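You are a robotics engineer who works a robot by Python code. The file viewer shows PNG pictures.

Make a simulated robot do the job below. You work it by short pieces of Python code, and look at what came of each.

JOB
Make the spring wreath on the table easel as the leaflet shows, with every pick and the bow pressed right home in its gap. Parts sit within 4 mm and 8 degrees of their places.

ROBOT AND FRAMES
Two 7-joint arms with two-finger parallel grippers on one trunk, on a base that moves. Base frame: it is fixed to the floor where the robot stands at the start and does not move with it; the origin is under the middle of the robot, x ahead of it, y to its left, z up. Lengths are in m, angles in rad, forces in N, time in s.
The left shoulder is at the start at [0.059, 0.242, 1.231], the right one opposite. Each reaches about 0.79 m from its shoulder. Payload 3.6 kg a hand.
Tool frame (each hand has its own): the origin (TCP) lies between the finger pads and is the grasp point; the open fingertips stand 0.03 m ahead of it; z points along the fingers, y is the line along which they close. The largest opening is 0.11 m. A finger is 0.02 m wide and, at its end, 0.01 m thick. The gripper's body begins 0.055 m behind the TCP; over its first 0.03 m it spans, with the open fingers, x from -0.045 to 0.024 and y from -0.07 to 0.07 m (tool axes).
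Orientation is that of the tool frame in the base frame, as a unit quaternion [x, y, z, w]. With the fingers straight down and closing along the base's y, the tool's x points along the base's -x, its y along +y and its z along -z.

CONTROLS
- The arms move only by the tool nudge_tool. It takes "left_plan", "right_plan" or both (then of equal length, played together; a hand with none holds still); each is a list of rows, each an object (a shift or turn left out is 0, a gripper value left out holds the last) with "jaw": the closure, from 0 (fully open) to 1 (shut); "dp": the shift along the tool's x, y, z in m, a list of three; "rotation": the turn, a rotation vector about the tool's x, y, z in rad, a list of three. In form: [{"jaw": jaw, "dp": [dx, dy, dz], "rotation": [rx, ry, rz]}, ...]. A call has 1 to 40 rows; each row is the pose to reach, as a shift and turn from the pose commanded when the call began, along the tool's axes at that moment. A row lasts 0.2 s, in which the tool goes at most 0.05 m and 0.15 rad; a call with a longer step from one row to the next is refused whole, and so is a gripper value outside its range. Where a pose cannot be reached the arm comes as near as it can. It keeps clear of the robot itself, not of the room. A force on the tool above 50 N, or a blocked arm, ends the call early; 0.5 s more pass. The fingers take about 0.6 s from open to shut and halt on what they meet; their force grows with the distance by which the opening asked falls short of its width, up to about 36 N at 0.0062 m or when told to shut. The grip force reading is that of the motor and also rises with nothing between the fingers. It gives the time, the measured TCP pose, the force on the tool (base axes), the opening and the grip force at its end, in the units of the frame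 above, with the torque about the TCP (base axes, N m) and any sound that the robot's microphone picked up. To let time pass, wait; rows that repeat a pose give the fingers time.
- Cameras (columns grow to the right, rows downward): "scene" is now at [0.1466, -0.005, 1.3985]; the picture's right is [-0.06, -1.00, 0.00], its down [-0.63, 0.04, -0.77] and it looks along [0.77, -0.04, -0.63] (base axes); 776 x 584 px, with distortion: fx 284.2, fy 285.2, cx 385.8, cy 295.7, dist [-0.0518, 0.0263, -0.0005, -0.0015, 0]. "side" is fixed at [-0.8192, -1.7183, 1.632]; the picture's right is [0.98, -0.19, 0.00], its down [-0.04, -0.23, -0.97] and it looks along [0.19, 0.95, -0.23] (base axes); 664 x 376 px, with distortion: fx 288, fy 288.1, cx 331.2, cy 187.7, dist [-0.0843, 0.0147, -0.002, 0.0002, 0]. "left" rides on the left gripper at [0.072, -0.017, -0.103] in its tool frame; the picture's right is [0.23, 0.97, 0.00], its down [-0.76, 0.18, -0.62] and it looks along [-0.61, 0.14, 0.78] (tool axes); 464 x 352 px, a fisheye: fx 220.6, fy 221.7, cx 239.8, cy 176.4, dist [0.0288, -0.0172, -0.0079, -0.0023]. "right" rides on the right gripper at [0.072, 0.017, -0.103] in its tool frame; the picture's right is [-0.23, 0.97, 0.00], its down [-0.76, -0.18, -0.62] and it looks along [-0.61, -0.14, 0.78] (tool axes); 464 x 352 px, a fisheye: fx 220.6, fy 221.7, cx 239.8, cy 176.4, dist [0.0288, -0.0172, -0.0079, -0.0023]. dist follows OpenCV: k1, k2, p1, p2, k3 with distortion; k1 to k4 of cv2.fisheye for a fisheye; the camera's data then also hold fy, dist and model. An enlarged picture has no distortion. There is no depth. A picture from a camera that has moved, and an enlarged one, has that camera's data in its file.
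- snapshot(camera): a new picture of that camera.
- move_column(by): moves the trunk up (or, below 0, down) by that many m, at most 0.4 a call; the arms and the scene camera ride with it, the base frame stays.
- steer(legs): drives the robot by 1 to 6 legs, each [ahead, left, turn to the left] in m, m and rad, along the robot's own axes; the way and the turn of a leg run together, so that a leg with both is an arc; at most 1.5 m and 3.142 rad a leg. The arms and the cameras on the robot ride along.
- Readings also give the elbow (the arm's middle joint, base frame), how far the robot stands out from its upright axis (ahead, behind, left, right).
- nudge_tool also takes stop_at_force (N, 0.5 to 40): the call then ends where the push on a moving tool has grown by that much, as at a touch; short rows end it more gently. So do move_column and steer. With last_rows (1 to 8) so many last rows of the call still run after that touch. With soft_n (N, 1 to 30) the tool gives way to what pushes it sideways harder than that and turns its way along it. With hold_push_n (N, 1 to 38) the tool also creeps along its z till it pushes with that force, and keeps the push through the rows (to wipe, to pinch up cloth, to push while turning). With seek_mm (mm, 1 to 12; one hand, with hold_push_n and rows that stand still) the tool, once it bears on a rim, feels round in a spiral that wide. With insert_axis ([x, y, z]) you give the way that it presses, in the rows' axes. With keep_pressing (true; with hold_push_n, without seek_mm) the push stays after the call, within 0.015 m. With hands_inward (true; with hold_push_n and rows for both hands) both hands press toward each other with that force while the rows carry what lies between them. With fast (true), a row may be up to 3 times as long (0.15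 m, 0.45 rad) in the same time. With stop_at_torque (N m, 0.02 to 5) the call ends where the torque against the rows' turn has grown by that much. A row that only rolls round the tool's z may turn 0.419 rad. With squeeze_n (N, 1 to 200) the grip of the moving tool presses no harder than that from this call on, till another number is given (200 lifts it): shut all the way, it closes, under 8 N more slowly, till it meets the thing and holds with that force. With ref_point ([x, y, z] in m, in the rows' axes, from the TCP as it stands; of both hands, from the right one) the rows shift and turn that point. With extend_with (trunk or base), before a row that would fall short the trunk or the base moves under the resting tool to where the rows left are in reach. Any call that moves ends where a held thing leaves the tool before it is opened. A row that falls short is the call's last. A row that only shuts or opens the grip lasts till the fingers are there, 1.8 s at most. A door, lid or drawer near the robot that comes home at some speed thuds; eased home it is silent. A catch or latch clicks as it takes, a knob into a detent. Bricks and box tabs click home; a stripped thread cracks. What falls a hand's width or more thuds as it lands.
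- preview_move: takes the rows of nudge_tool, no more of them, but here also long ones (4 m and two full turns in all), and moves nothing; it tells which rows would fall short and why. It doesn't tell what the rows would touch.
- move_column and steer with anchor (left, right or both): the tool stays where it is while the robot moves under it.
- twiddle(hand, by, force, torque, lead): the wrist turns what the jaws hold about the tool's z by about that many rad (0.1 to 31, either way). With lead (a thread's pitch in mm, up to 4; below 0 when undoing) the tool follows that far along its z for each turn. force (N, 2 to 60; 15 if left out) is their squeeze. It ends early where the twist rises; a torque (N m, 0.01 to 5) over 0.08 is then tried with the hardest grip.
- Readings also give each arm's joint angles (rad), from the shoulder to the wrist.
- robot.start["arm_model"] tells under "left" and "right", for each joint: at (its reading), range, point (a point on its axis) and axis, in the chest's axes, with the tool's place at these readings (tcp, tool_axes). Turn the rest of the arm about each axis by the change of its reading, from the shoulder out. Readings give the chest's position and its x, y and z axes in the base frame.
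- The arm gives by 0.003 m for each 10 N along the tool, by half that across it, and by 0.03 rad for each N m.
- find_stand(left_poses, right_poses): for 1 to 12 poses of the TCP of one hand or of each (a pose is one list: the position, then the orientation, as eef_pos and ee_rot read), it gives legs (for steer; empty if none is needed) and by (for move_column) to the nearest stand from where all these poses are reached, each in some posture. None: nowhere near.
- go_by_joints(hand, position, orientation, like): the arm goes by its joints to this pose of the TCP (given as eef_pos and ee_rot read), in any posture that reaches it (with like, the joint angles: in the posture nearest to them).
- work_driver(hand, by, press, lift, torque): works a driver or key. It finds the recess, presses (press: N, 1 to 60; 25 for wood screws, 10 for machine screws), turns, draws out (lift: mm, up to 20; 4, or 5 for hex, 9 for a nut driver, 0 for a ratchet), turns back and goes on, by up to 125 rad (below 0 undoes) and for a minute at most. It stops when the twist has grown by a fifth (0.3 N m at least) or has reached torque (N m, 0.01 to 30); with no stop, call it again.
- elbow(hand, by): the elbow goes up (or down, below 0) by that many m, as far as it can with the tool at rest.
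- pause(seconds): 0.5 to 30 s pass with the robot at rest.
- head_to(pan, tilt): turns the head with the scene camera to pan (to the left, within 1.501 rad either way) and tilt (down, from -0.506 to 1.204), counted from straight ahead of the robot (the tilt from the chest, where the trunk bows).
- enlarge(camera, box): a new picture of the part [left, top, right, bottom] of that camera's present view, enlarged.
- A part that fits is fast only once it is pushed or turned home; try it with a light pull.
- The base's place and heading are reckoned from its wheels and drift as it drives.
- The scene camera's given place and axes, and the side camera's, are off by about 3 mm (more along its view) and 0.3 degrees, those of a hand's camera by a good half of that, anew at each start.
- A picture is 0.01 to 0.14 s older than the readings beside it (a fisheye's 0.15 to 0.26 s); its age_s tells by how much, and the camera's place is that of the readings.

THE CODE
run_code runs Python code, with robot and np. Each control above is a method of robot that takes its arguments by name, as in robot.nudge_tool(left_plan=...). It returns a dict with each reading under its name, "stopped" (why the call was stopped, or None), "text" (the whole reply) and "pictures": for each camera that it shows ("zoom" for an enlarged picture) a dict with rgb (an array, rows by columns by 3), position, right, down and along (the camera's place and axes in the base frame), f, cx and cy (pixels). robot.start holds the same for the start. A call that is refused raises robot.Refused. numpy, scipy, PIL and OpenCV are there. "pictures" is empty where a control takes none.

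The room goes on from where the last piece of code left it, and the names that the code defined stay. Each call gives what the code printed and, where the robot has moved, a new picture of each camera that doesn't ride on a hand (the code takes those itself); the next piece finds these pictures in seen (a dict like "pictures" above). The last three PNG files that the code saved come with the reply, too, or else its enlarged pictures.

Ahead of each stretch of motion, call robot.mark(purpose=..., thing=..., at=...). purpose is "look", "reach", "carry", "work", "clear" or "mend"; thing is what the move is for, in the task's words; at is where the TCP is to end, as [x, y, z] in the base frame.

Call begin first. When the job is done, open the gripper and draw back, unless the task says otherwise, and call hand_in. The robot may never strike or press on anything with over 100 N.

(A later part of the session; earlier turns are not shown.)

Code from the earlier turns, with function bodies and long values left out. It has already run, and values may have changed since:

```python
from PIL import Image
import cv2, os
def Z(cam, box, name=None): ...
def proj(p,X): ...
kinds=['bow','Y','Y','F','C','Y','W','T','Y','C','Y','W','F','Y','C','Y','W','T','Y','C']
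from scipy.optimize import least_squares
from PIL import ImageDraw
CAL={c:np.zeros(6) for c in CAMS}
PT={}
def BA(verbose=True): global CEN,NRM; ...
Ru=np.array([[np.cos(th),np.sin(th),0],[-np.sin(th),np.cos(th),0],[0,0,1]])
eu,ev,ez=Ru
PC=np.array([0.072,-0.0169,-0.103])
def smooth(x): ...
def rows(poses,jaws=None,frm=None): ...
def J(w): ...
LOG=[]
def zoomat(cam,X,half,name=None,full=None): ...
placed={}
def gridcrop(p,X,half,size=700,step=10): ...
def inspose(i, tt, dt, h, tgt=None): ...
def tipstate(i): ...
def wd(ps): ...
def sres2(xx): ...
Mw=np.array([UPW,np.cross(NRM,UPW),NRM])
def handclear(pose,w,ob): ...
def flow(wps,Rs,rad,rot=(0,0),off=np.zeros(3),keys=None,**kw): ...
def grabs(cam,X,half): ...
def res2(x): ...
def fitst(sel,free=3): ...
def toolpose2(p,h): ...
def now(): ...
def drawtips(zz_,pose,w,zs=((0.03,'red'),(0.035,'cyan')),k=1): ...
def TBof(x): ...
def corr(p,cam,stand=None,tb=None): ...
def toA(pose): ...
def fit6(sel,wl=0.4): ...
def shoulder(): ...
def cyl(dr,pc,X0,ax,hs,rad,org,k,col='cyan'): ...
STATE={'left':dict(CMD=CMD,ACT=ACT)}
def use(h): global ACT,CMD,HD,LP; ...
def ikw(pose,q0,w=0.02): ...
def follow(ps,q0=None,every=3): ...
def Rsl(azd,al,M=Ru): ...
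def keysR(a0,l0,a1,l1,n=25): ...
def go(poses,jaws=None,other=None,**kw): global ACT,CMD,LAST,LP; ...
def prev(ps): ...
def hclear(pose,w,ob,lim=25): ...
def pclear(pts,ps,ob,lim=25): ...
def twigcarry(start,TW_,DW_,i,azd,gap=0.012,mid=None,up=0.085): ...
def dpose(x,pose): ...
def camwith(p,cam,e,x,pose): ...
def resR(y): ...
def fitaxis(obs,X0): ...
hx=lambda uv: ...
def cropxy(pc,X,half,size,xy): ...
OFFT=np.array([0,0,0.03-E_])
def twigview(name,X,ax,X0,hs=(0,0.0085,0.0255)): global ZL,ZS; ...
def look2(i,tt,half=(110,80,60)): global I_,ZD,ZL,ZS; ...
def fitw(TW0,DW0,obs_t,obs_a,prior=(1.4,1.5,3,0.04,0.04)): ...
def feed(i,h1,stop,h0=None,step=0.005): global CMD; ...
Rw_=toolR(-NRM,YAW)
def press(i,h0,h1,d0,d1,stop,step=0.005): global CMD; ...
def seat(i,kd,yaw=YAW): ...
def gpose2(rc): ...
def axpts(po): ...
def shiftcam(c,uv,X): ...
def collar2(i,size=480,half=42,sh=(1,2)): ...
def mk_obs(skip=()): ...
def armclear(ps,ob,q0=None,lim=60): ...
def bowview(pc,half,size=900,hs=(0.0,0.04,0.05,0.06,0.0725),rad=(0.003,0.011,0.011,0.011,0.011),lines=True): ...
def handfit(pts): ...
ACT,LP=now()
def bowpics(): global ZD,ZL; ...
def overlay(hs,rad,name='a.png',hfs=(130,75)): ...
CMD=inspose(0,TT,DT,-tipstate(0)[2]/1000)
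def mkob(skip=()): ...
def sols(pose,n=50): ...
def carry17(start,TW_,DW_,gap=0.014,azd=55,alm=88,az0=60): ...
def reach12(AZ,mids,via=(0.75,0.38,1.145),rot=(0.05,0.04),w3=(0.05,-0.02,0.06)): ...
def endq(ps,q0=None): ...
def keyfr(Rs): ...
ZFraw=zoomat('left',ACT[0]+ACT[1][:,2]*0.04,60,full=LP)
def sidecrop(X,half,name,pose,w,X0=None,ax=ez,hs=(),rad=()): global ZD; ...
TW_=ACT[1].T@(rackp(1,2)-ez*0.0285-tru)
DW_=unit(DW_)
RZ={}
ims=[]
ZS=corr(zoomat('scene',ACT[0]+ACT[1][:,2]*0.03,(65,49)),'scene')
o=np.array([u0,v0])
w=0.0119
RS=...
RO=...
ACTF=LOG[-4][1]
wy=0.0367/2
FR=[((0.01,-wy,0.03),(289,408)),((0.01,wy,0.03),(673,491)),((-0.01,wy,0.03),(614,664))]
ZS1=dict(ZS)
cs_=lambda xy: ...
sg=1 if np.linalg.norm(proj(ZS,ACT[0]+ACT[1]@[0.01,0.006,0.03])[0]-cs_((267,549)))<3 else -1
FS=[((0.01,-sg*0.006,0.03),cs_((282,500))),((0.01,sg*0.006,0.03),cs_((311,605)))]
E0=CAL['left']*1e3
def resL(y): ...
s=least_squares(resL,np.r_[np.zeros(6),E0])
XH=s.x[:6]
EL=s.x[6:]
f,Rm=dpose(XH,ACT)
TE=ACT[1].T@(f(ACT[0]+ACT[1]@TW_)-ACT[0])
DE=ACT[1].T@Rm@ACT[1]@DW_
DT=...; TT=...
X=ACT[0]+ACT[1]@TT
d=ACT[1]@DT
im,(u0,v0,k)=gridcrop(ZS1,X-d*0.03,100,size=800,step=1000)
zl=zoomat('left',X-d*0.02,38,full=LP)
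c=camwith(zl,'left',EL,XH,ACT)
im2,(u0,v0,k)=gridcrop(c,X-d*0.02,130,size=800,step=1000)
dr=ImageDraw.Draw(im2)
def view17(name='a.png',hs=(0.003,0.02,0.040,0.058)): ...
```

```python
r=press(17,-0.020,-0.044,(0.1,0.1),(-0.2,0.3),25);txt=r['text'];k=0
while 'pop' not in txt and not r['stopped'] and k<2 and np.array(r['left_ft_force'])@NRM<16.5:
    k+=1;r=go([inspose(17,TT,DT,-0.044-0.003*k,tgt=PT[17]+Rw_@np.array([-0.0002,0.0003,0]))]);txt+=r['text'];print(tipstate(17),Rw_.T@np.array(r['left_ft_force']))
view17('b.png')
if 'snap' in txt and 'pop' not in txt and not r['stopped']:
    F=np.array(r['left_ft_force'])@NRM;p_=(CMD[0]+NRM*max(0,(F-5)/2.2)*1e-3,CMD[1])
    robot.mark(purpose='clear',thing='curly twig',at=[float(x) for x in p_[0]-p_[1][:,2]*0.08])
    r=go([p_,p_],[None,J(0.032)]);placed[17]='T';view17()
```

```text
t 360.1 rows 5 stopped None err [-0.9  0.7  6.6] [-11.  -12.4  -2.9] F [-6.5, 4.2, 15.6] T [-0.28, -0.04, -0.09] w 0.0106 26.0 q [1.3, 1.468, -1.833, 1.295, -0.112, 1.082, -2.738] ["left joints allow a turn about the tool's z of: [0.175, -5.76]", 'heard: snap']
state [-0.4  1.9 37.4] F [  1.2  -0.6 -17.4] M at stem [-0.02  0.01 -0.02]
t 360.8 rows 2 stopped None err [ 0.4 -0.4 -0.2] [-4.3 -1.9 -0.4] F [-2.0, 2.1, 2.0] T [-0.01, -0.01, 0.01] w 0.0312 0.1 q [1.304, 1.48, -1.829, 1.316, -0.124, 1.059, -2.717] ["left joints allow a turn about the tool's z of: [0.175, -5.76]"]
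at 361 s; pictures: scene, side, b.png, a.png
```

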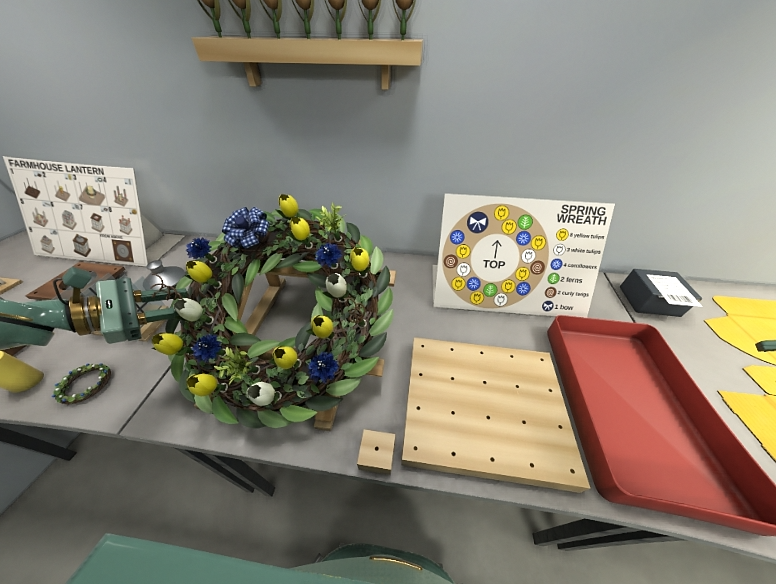

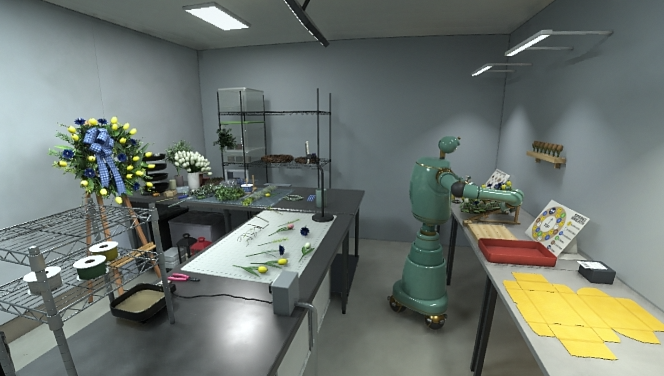

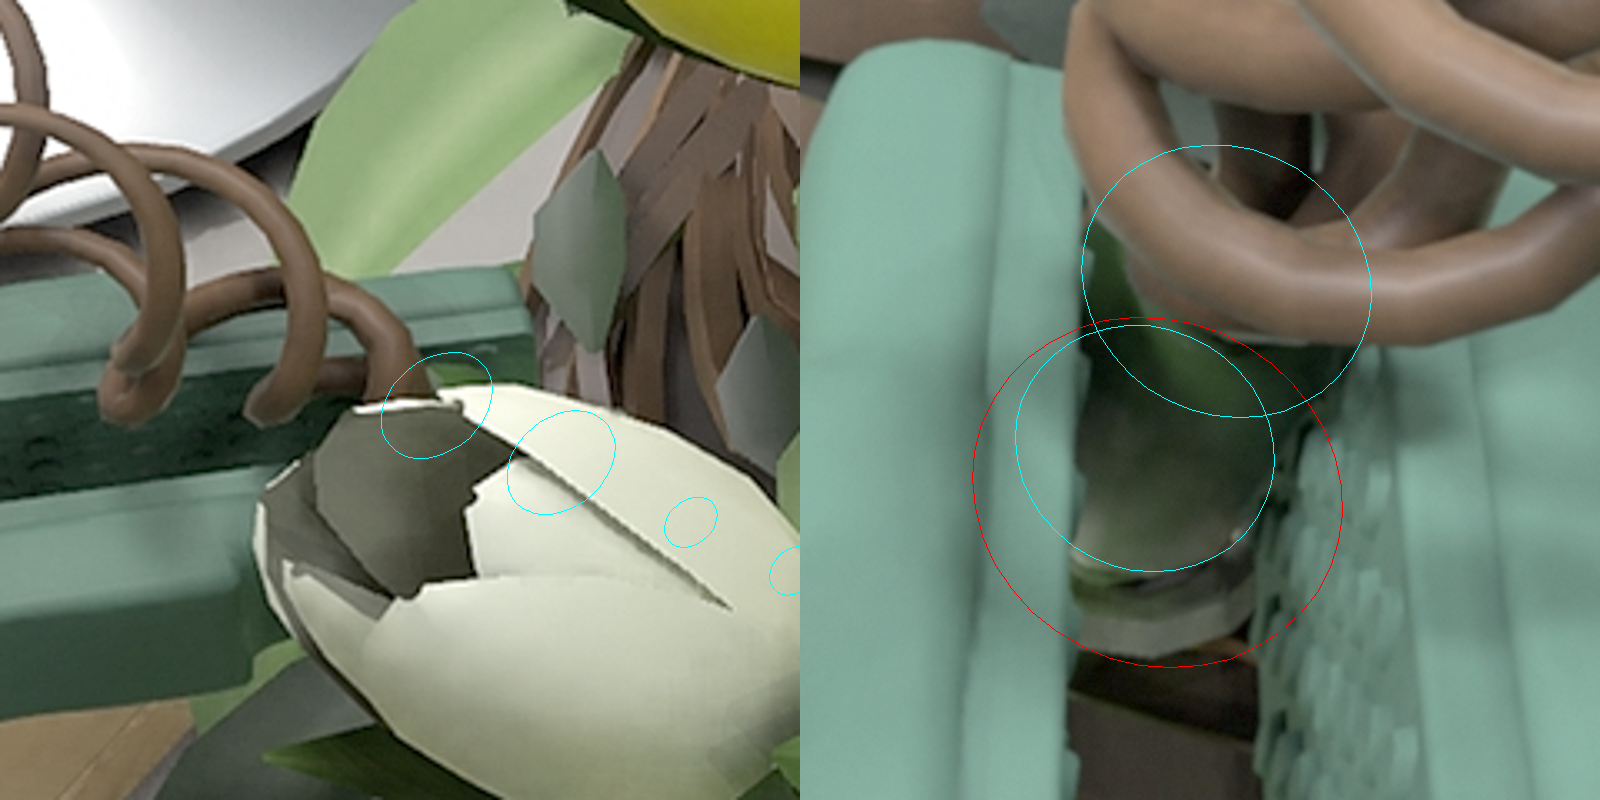

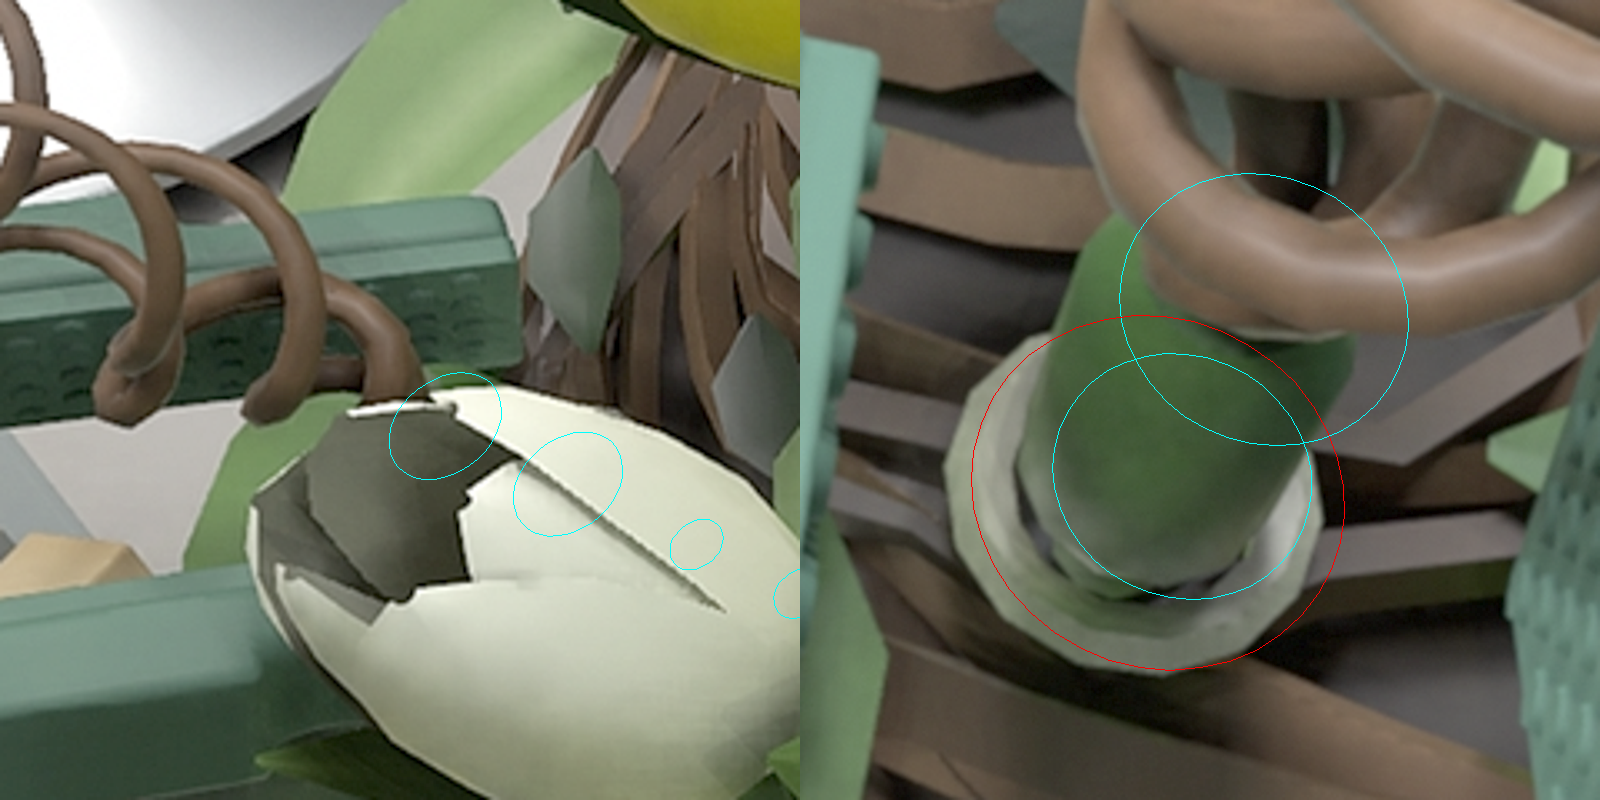

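```python
t0=CMD[0]+CMD[1]@OFFT;z_=CMD[1][:,2]
R1=Rsl(42,58,Mw);END=t0-z_*0.085+NRM*0.075
ps=flow([t0,t0-z_*0.075+NRM*0.008,END],[CMD[1],R1],[(0.035,0.05)],rot=(0.04,0),off=OFFT,caps=[(0,0.025,0.014)],vmax=0.03);ps+=[ps[-1]]*2;N=len(ps)
jw=[None]*5+[0.0]*(N-5);ob=mkob()
print(N,wd(ps),[(k,hclear(p_,0.032 if k<5 else 0.11,ob)) for k,p_ in enumerate(ps)],armclear(ps,ob,lim=100));pv=prev(ps);print(pv);q=follow(ps,every=3)
```

```text
11 (np.float64(0.466), np.float64(0.511)) [(0, {17: 6.1, 'wreath': 7.0}), (1, {17: 5.9, 'wreath': 14.6}), (2, {17: 6.4, 'wreath': 24.3}), (3, {17: 15.8}), (4, {17: 23.7}), (5, {}), (6, {}), (7, {}), (8, {}), (9, {}), (10, {})] {}
every row is in reach
0 [ 1.31  1.5  -1.83  1.31 -0.15  1.08 -2.71] 0.0 0.0 elbow [0.34 0.88 1.22] tcp [0.69  0.834 0.997]
3 [ 1.32  1.6  -1.82  1.32 -0.21  1.18 -2.71] 0.0 0.0 elbow [0.31 0.88 1.23] tcp [0.656 0.866 1.019]
6 [ 1.34  1.84 -1.78  1.53 -0.1   1.1  -2.63] 0.0 0.0 elbow [0.24 0.88 1.26] tcp [0.613 0.883 1.074]
9 [ 1.34  1.89 -1.74  1.57 -0.11  1.1  -2.58] 0.0 0.0 elbow [0.22 0.88 1.26] tcp [0.605 0.885 1.09 ]
10 [ 1.34  1.89 -1.74  1.57 -0.11  1.1  -2.58] 0.0 0.0 elbow [0.22 0.88 1.26] tcp [0.605 0.885 1.09 ]
at 361 s; pictures: scene, side
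```

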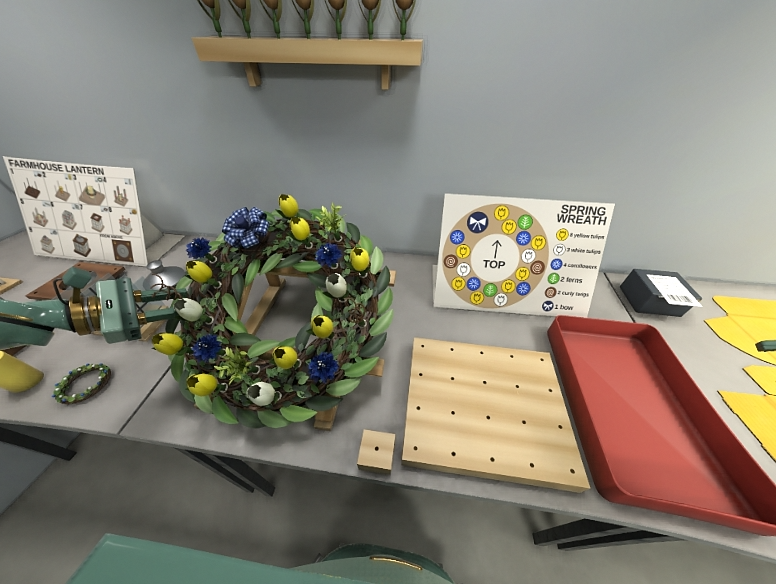

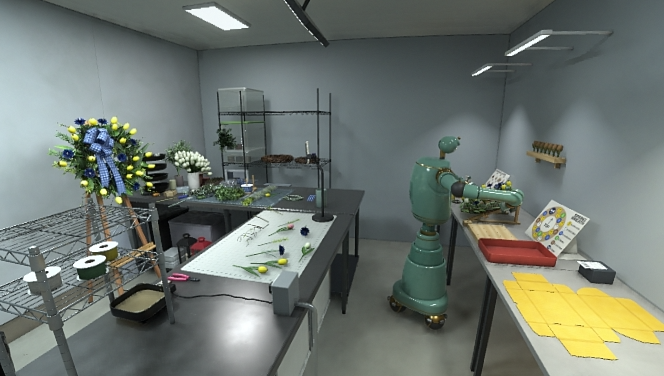

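```python
END=t0-z_*0.11+NRM*0.11
ps=flow([t0,t0-z_*0.08+NRM*0.008,END],[CMD[1],R1],[(0.035,0.06)],rot=(0.04,0),off=OFFT,caps=[(0,0.025,0.014)],vmax=0.03);ps+=[ps[-1]]*2;N=len(ps)
jw=[None]*6+[0.0]*(N-6);cR0=STATE['right']['CMD'];dR=np.array([-0.07,-0.02,0.16])@Ru
rp=[(cR0[0]+dR*smooth(min(1,(k+1)/(N-2))),cR0[1]) for k in range(N)]
print(N,wd(ps),[(k,hclear(p_,0.032 if k<6 else 0.11,ob)) for k,p_ in enumerate(ps)])
pv=robot.preview_move(left_plan=rows(ps),right_plan=rows(rp,frm=cR0))['text'];print(pv)
if pv.startswith('every'):
    robot.mark(purpose='clear',thing='curly twig',at=[float(x) for x in ps[-1][0]])
    r=go(ps,jw,other=(rp,[0.0]*N));print(r['text'])
    zoomat('scene',CEN,(150,113),name='a.png');zoomat('side',(PT[7]+PT[17])/2+ez*0.06,(42,24),name='b.png');Image.fromarray(LP['rgb']).resize((928,704),Image.BICUBIC).save('c.png')
```

```text
12 (np.float64(0.463), np.float64(0.511)) [(0, {17: 6.1, 'wreath': 7.5}), (1, {17: 5.9, 'wreath': 16.3}), (2, {17: 8.3}), (3, {17: 20.8}), (4, {}), (5, {}), (6, {}), (7, {}), (8, {}), (9, {}), (10, {}), (11, {})]
every row is in reach
t 363.9 rows 12 stopped None err [ 3.6 -0.  -0.7] [-2.2  1.1 -2.5] F [0.1, 0.5, -0.3] T [0.0, 0.05, -0.04] w 0.1101 0.0 q [1.374, 2.0, -1.656, 1.592, -0.257, 1.19, -2.457] ["left joints allow a turn about the tool's z of: [1.047, -6.283]", "right joints allow a turn about the tool's z of: [5.411, -0.349]"]
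t: 363.9
left_eef_pos: [0.893, 0.595, 1.1298]
left_ee_rot: [0.618, -0.482, 0.576, 0.234]
left_ft_force: [0.1, 0.5, -0.3]
left_mean force: [-0.14, 0.2, 0.06]
left_torque: [0.0, 0.05, -0.04]
left_gripper_width: 0.1101
left_grip_force: 0.0
left_joint angles: [1.374, 2.0, -1.656, 1.592, -0.257, 1.19, -2.457]
left_elbow: [0.5311, 0.7259, 1.2705]
right_eef_pos: [0.4436, -0.3432, 1.2796]
right_ee_rot: [0.654, 0.597, 0.45, -0.113]
right_ft_force: [0.1, -0.7, -0.2]
right_mean force: [0.1, -0.02, 0.27]
right_torque: [0.0, -0.02, -0.01]
right_gripper_width: 0.1098
right_grip_force: 0.1
right_joint angles: [1.562, 1.698, -1.002, 1.534, -1.401, 2.306, -2.524]
right_elbow: [0.1579, -0.3024, 1.259]
left joints allow a turn about the tool's z of: [1.047, -6.283]
right joints allow a turn about the tool's z of: [5.411, -0.349]
trunk travel left (down, up): [-0.36, 0.403]
robot x, y, heading: [0.3465, 0.2139, -0.425]
stands out: [0.405, 0.304, 0.734, 0.681]
chest position: [0.3824, 0.2008, 1.2448]
chest axes: [[0.9058, -0.4116, -0.1009], [0.4137, 0.9104, 0.0], [0.0919, -0.0417, 0.9949]]
head pan, tilt: [0.15, 0.782]
at 364 s; pictures: scene, side, a.png, b.png, c.png
```

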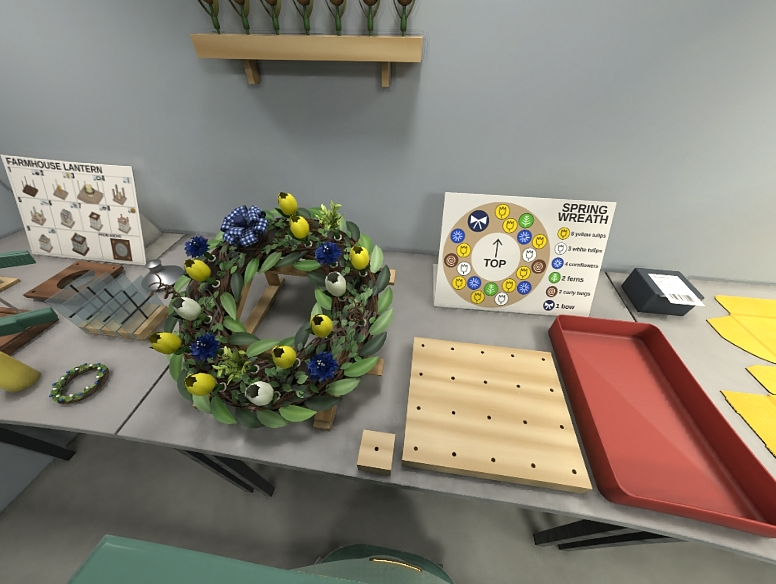

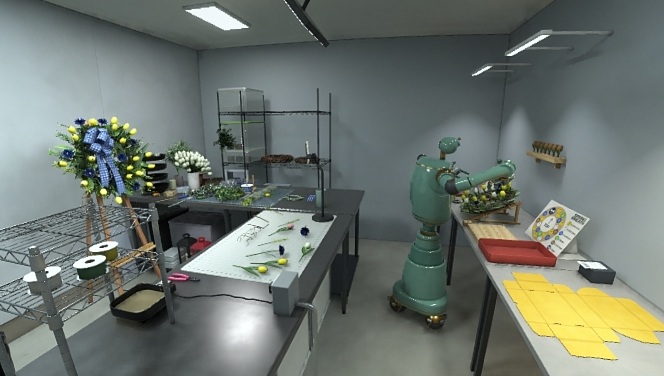

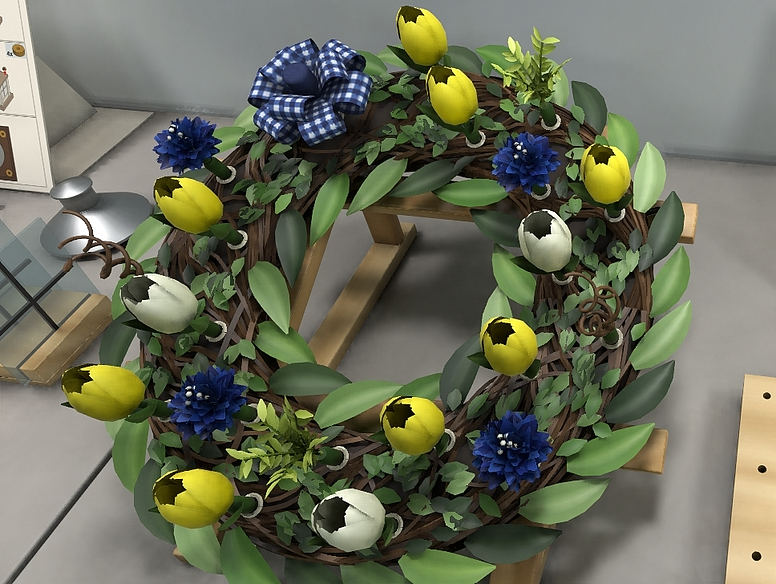

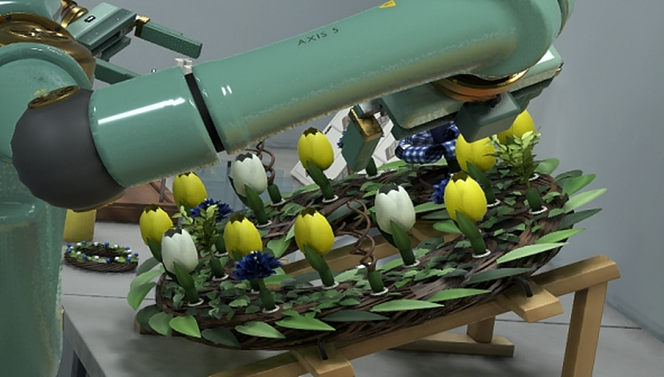

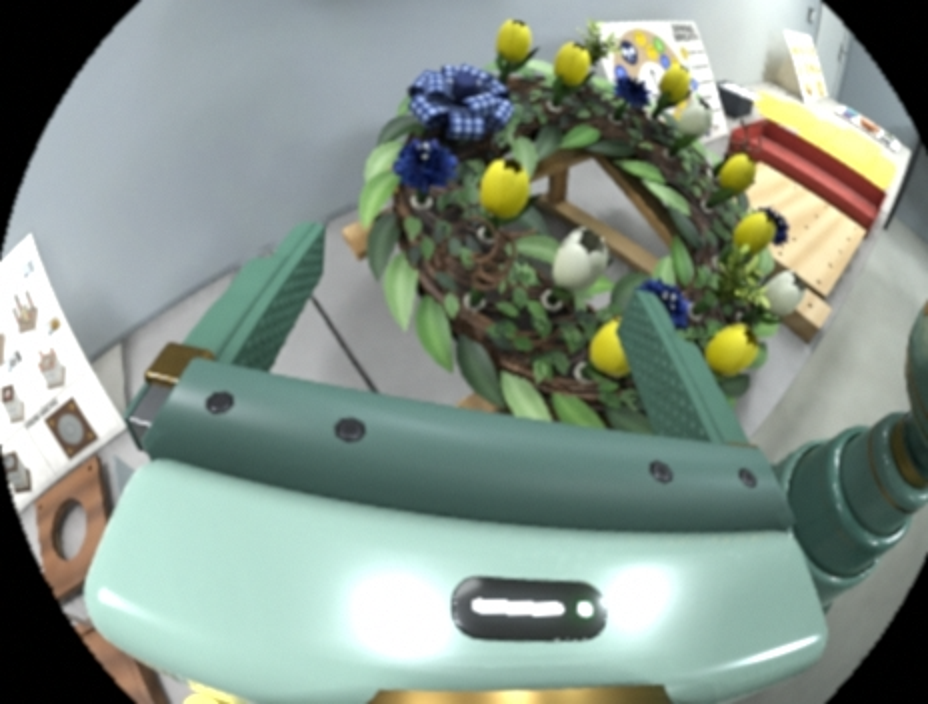

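```python
S_=robot.snapshot(camera='scene')['pictures']['scene'];SD_=robot.snapshot(camera='side')['pictures']['side']
def tile(cam,i,size=380,mm=24):
    if cam=='scene': z=zoomat('scene',PT[i],(65,49),full=S_)
    elif cam=='side': z=zoomat('side',PT[i],(28,16),full=SD_)
    else: z=zoomat('left',PT[i],30,full=LP)
    pc=corr(z,cam);half=int(pc['f']*mm*1e-3/((PT[i]-pc['position'])@pc['along']));im,_=gridcrop(pc,PT[i]+NRM*0.008,half,size=size,step=10000);ImageDraw.Draw(im).text((5,5),f'{i} {kinds[i]} {cam}',fill='yellow');return np.array(im)
best={1:'left',2:'left',3:'side',4:'scene',5:'side',6:'side',7:'side',8:'side',9:'side',10:'scene',11:'side',12:'scene',13:'scene',14:'scene',15:'left',16:'left',17:'left',18:'left',19:'left',0:'left'}
ims=[tile(best[i],i) for i in list(range(1,20))+[0]];Image.fromarray(np.vstack([np.hstack(ims[k:k+5]) for k in range(0,20,5)])).save('a.png')
zb1=corr(zoomat('scene',PT[0]+NRM*0.05,(65,49),full=S_),'scene');zb1['cx']+=1.9;zb1['cy']+=2.2;zb2=corr(zoomat('left',PT[0]+NRM*0.04,40,full=LP),'left');zb3=corr(zoomat('side',PT[0]+NRM*0.04,(28,16),full=SD_),'side');ims=[]
for pc,hf in ((zb1,170),(zb2,200),(zb3,100)):
    im,(u0,v0,k)=gridcrop(pc,PT[0]+NRM*0.045,hf,size=640,step=10000);dr=ImageDraw.Draw(im);o=np.array([u0,v0]);cyl(dr,pc,PT[0],NRM,(0.0,0.064),(0.0085,0.011),o,k,'red');cyl(dr,pc,PT[19],NRM,(0.0,),(0.0085,),o,k,'cyan');ims.append(np.array(im))
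Image.fromarray(np.hstack(ims)).save('b.png')
lf=Z('scene',[432,185,622,328]);wr_=zoomat('scene',CEN+NRM*0.03,(160,120),full=S_)
Image.fromarray(np.hstack([lf['rgb'],wr_['rgb']]) if lf['rgb'].shape[0]==wr_['rgb'].shape[0] else lf['rgb']).save('c.png')
```

```text
at 364 s; pictures: a.png, b.png, c.png
```

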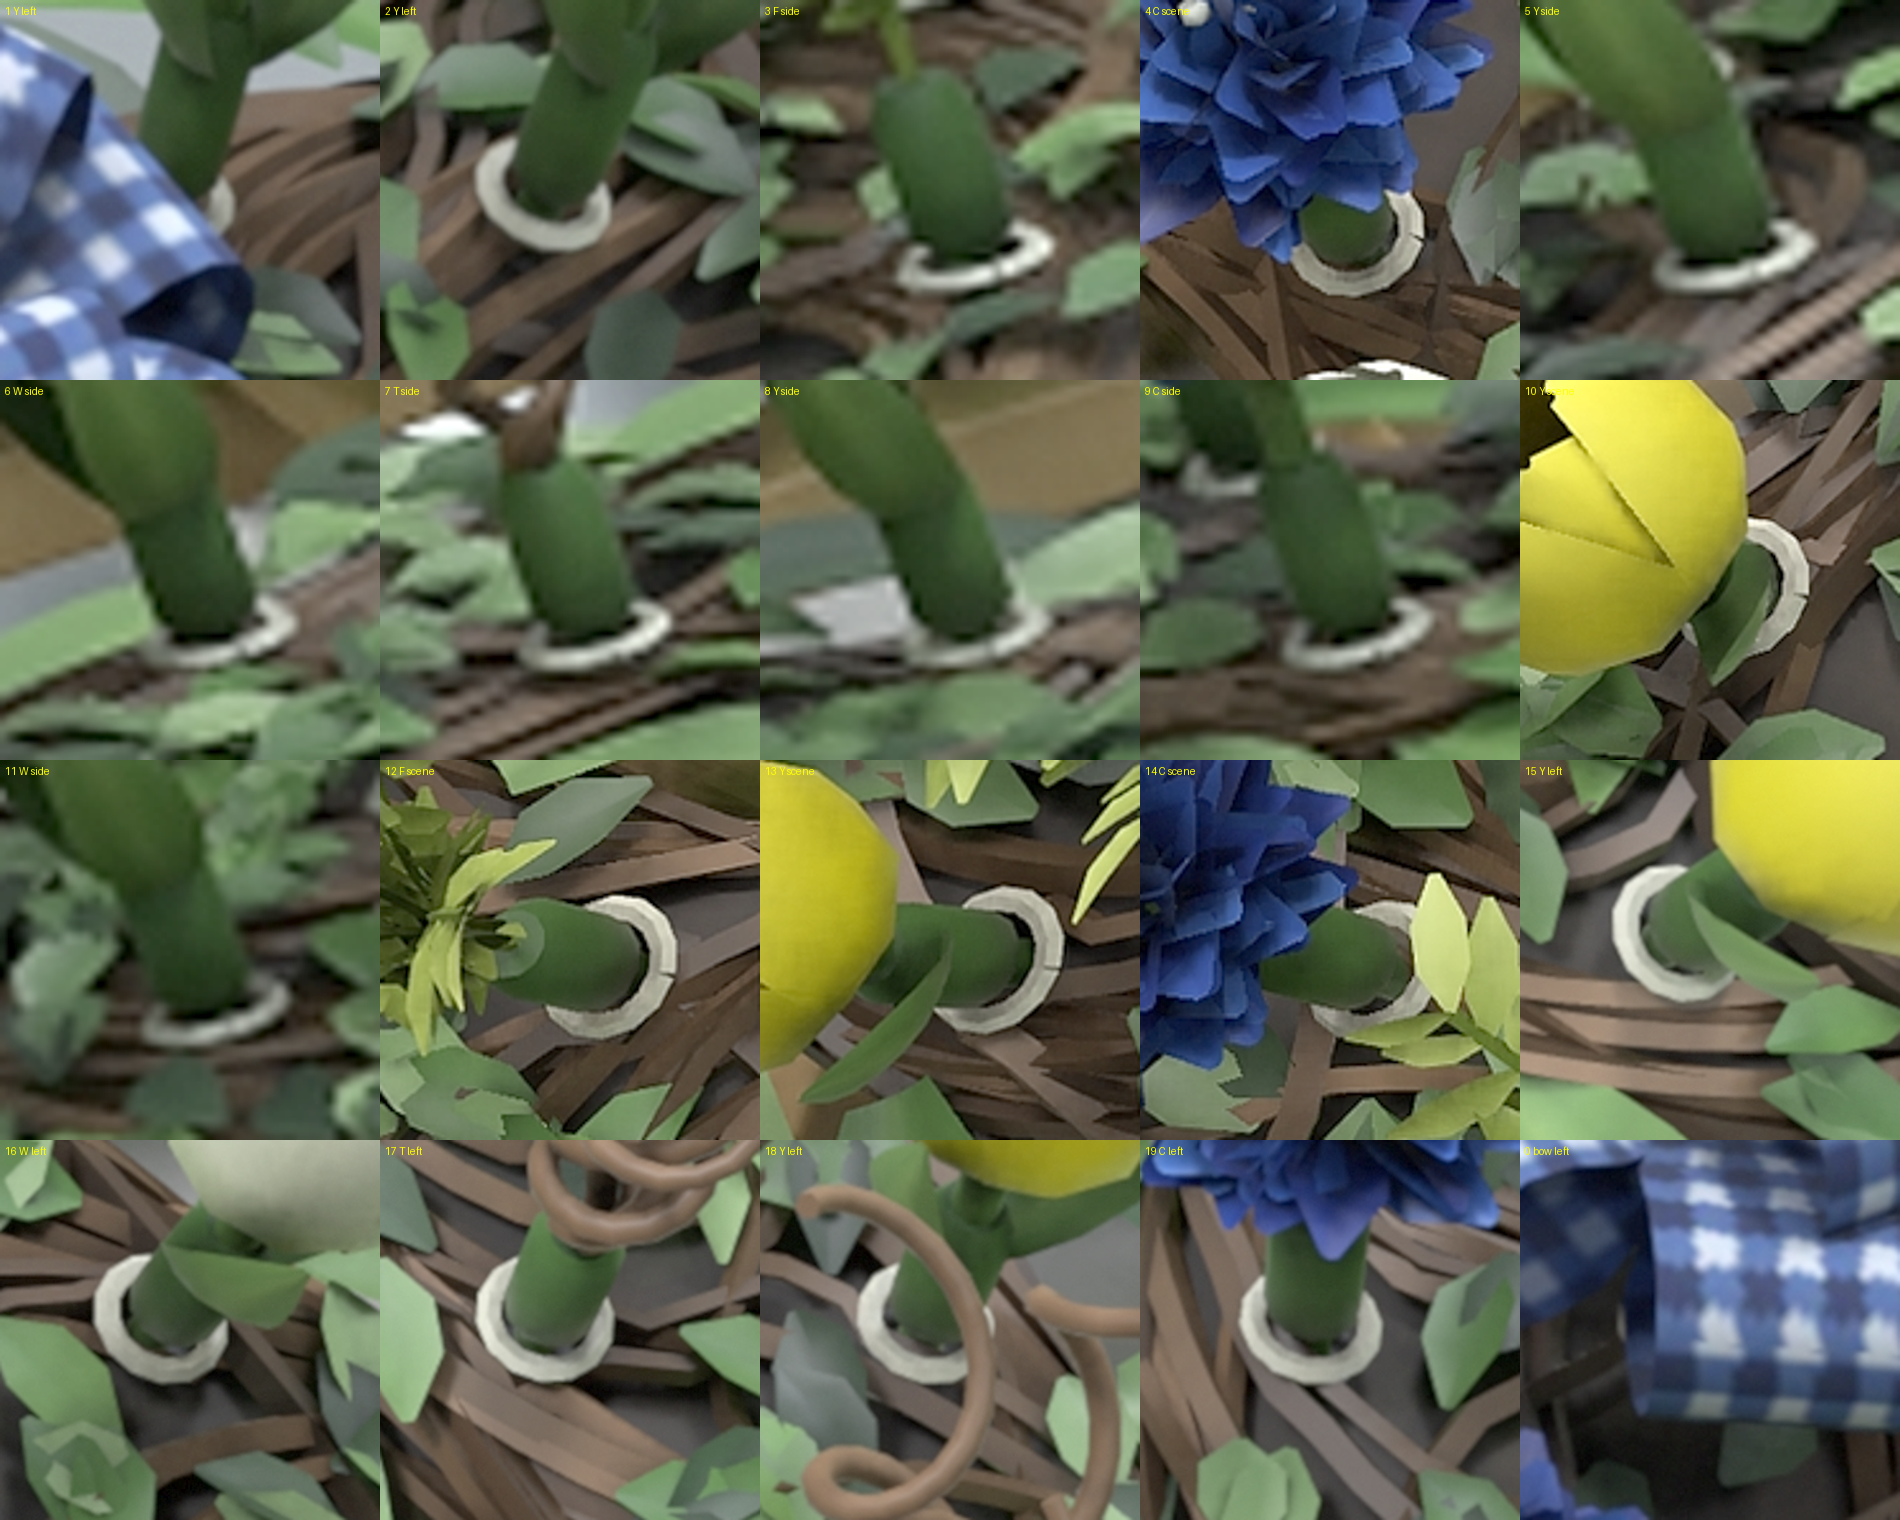

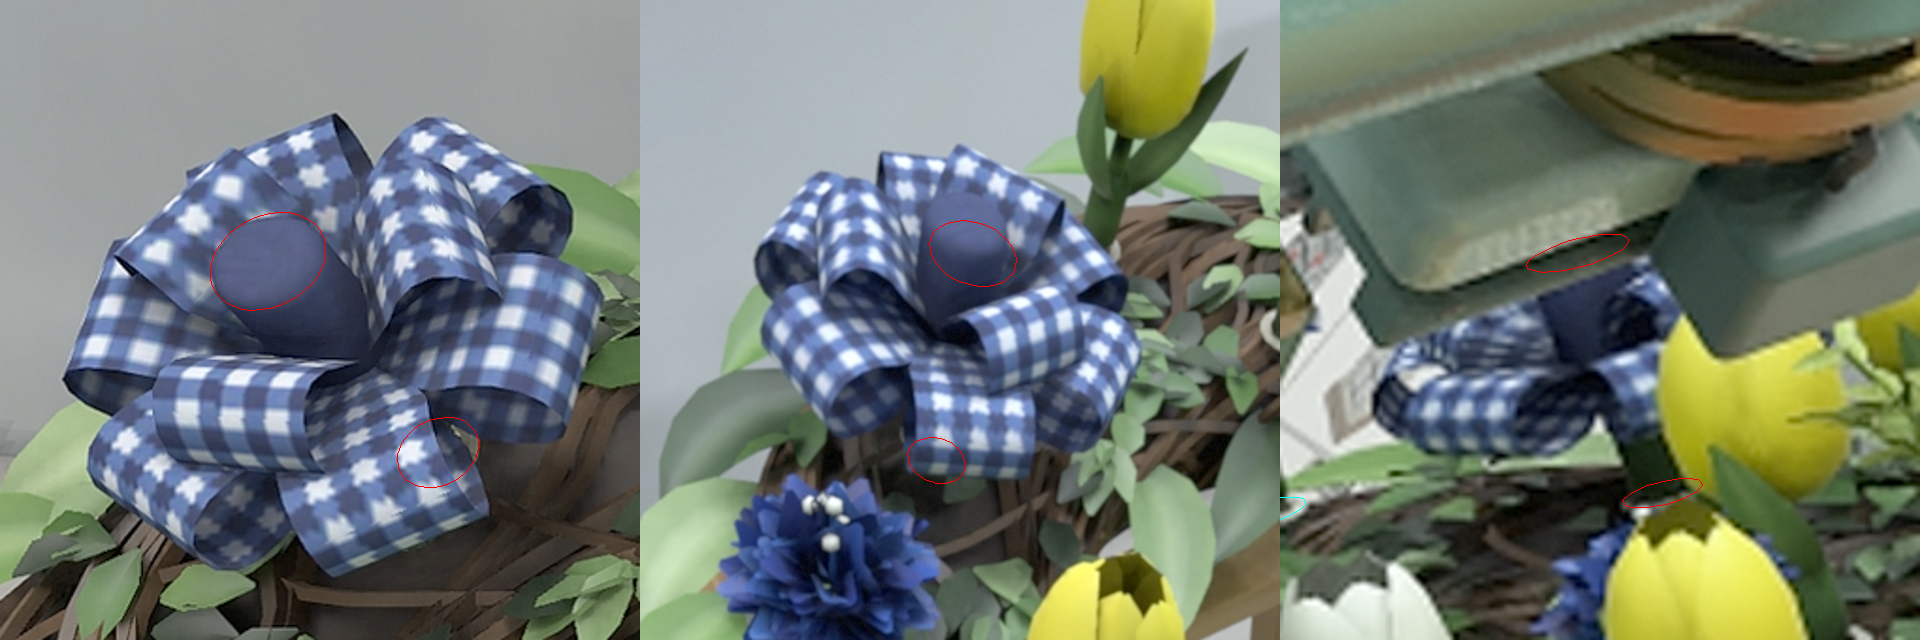

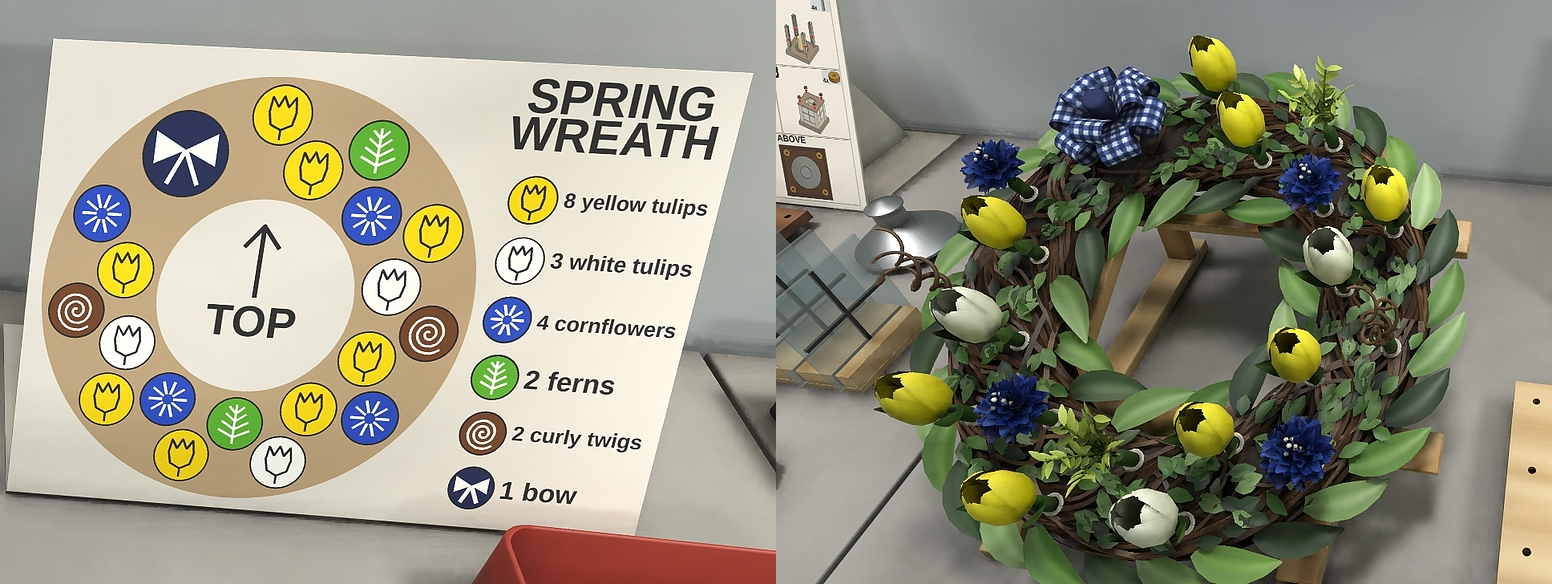

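```python
def bloomc(pc,X,kd,rad=0.03):
    uv=proj(pc,X)[0];r_=pc['f']*rad/((X-pc['position'])@pc['along']);a=pc['rgb'].astype(float);R_,G_,B_=a[...,0],a[...,1],a[...,2]
    m=((R_>0.82*G_)&(B_<0.5*G_)&(G_>85)) if kd=='Y' else ((a.min(2)>0.72*a.max(2))&(G_>110))
    n,lab,st_,ce=cv2.connectedComponentsWithStats(cv2.morphologyEx(m.astype(np.uint8),cv2.MORPH_OPEN,np.ones((5,5))))
    j=lab[int(uv[1]),int(uv[0])]
    if j==0: return None
    yy,xx=np.nonzero(lab==j);h_=cv2.convexHull(np.c_[xx,yy].astype(np.float32));M=cv2.moments(h_);return np.array([M['m10'],M['m01']])/M['m00']
ims=[]
for i in (1,2,5,8,10,13,15,18,6,11,16):
    X=PT[i]+NRM*0.064;row_=[]
    for cam,full,hf in (('scene',S_,(65,49)),('side',SD_,(28,16))):
        pc=corr(zoomat(cam,X,hf,full=full),cam)
        if cam=='scene': pc['cx']+=1.2;pc['cy']+=2.2
        half=int(pc['f']*0.036/((X-pc['position'])@pc['along']));im,(u0,v0,k)=gridcrop(pc,X,half,size=175,step=10000);dr=ImageDraw.Draw(im);o=np.array([u0,v0])
        cyl(dr,pc,PT[i],NRM,(0.064,),(0.0175,),o,k,'red');a=(proj(pc,np.array([PT[i]+NRM*0.04,PT[i]+NRM*0.09]))-o+.5)*k;dr.line([tuple(a[0]),tuple(a[1])],fill='red');dr.text((3,3),f'{i}',fill='white');row_.append(np.array(im))
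    ims.append(np.vstack(row_))
Image.fromarray(np.hstack(ims)).save('a.png')
ims=[]
for i in (3,12,4,9,14,19,7,17):
    X=PT[i]+NRM*0.045;row_=[]
    for cam,full,hf in (('scene',S_,(65,49)),('side',SD_,(28,16))):
        pc=corr(zoomat(cam,X,hf,full=full),cam)
        if cam=='scene': pc['cx']+=1.2;pc['cy']+=2.2
        half=int(pc['f']*0.06/((X-pc['position'])@pc['along']));im,(u0,v0,k)=gridcrop(pc,X,half,size=240,step=10000);dr=ImageDraw.Draw(im);o=np.array([u0,v0])
        a=(proj(pc,np.array([PT[i],PT[i]+NRM*(0.062 if kinds[i]=='C' else 0.09)]))-o+.5)*k;dr.line([tuple(a[0]),tuple(a[1])],fill='red');dr.text((3,3),f'{i}',fill='white');row_.append(np.array(im))
    ims.append(np.vstack(row_))
Image.fromarray(np.hstack(ims)).save('b.png')
```

```text
at 364 s; pictures: a.png, b.png
```

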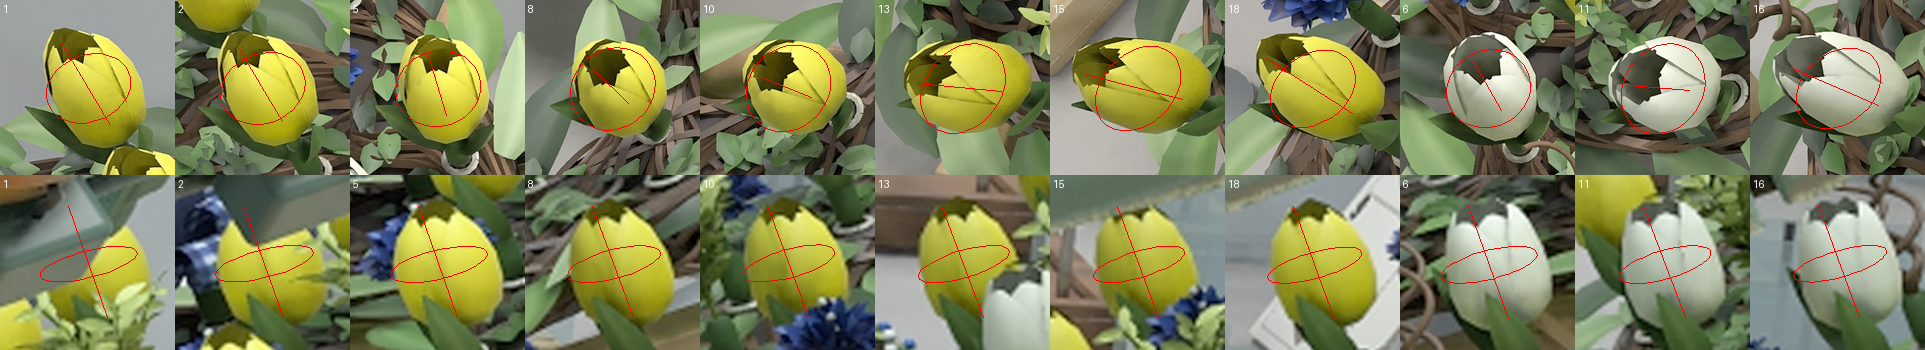

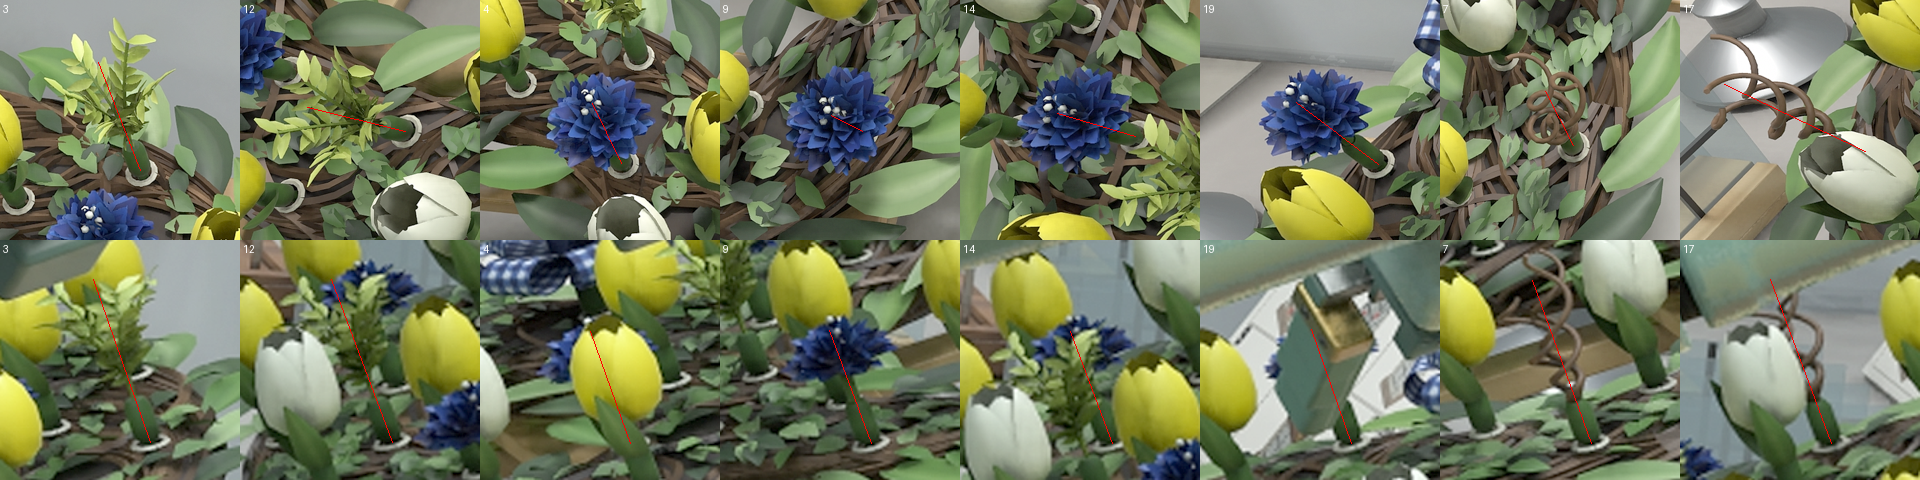

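Request:
hand_in()

```text
Handed in.
```

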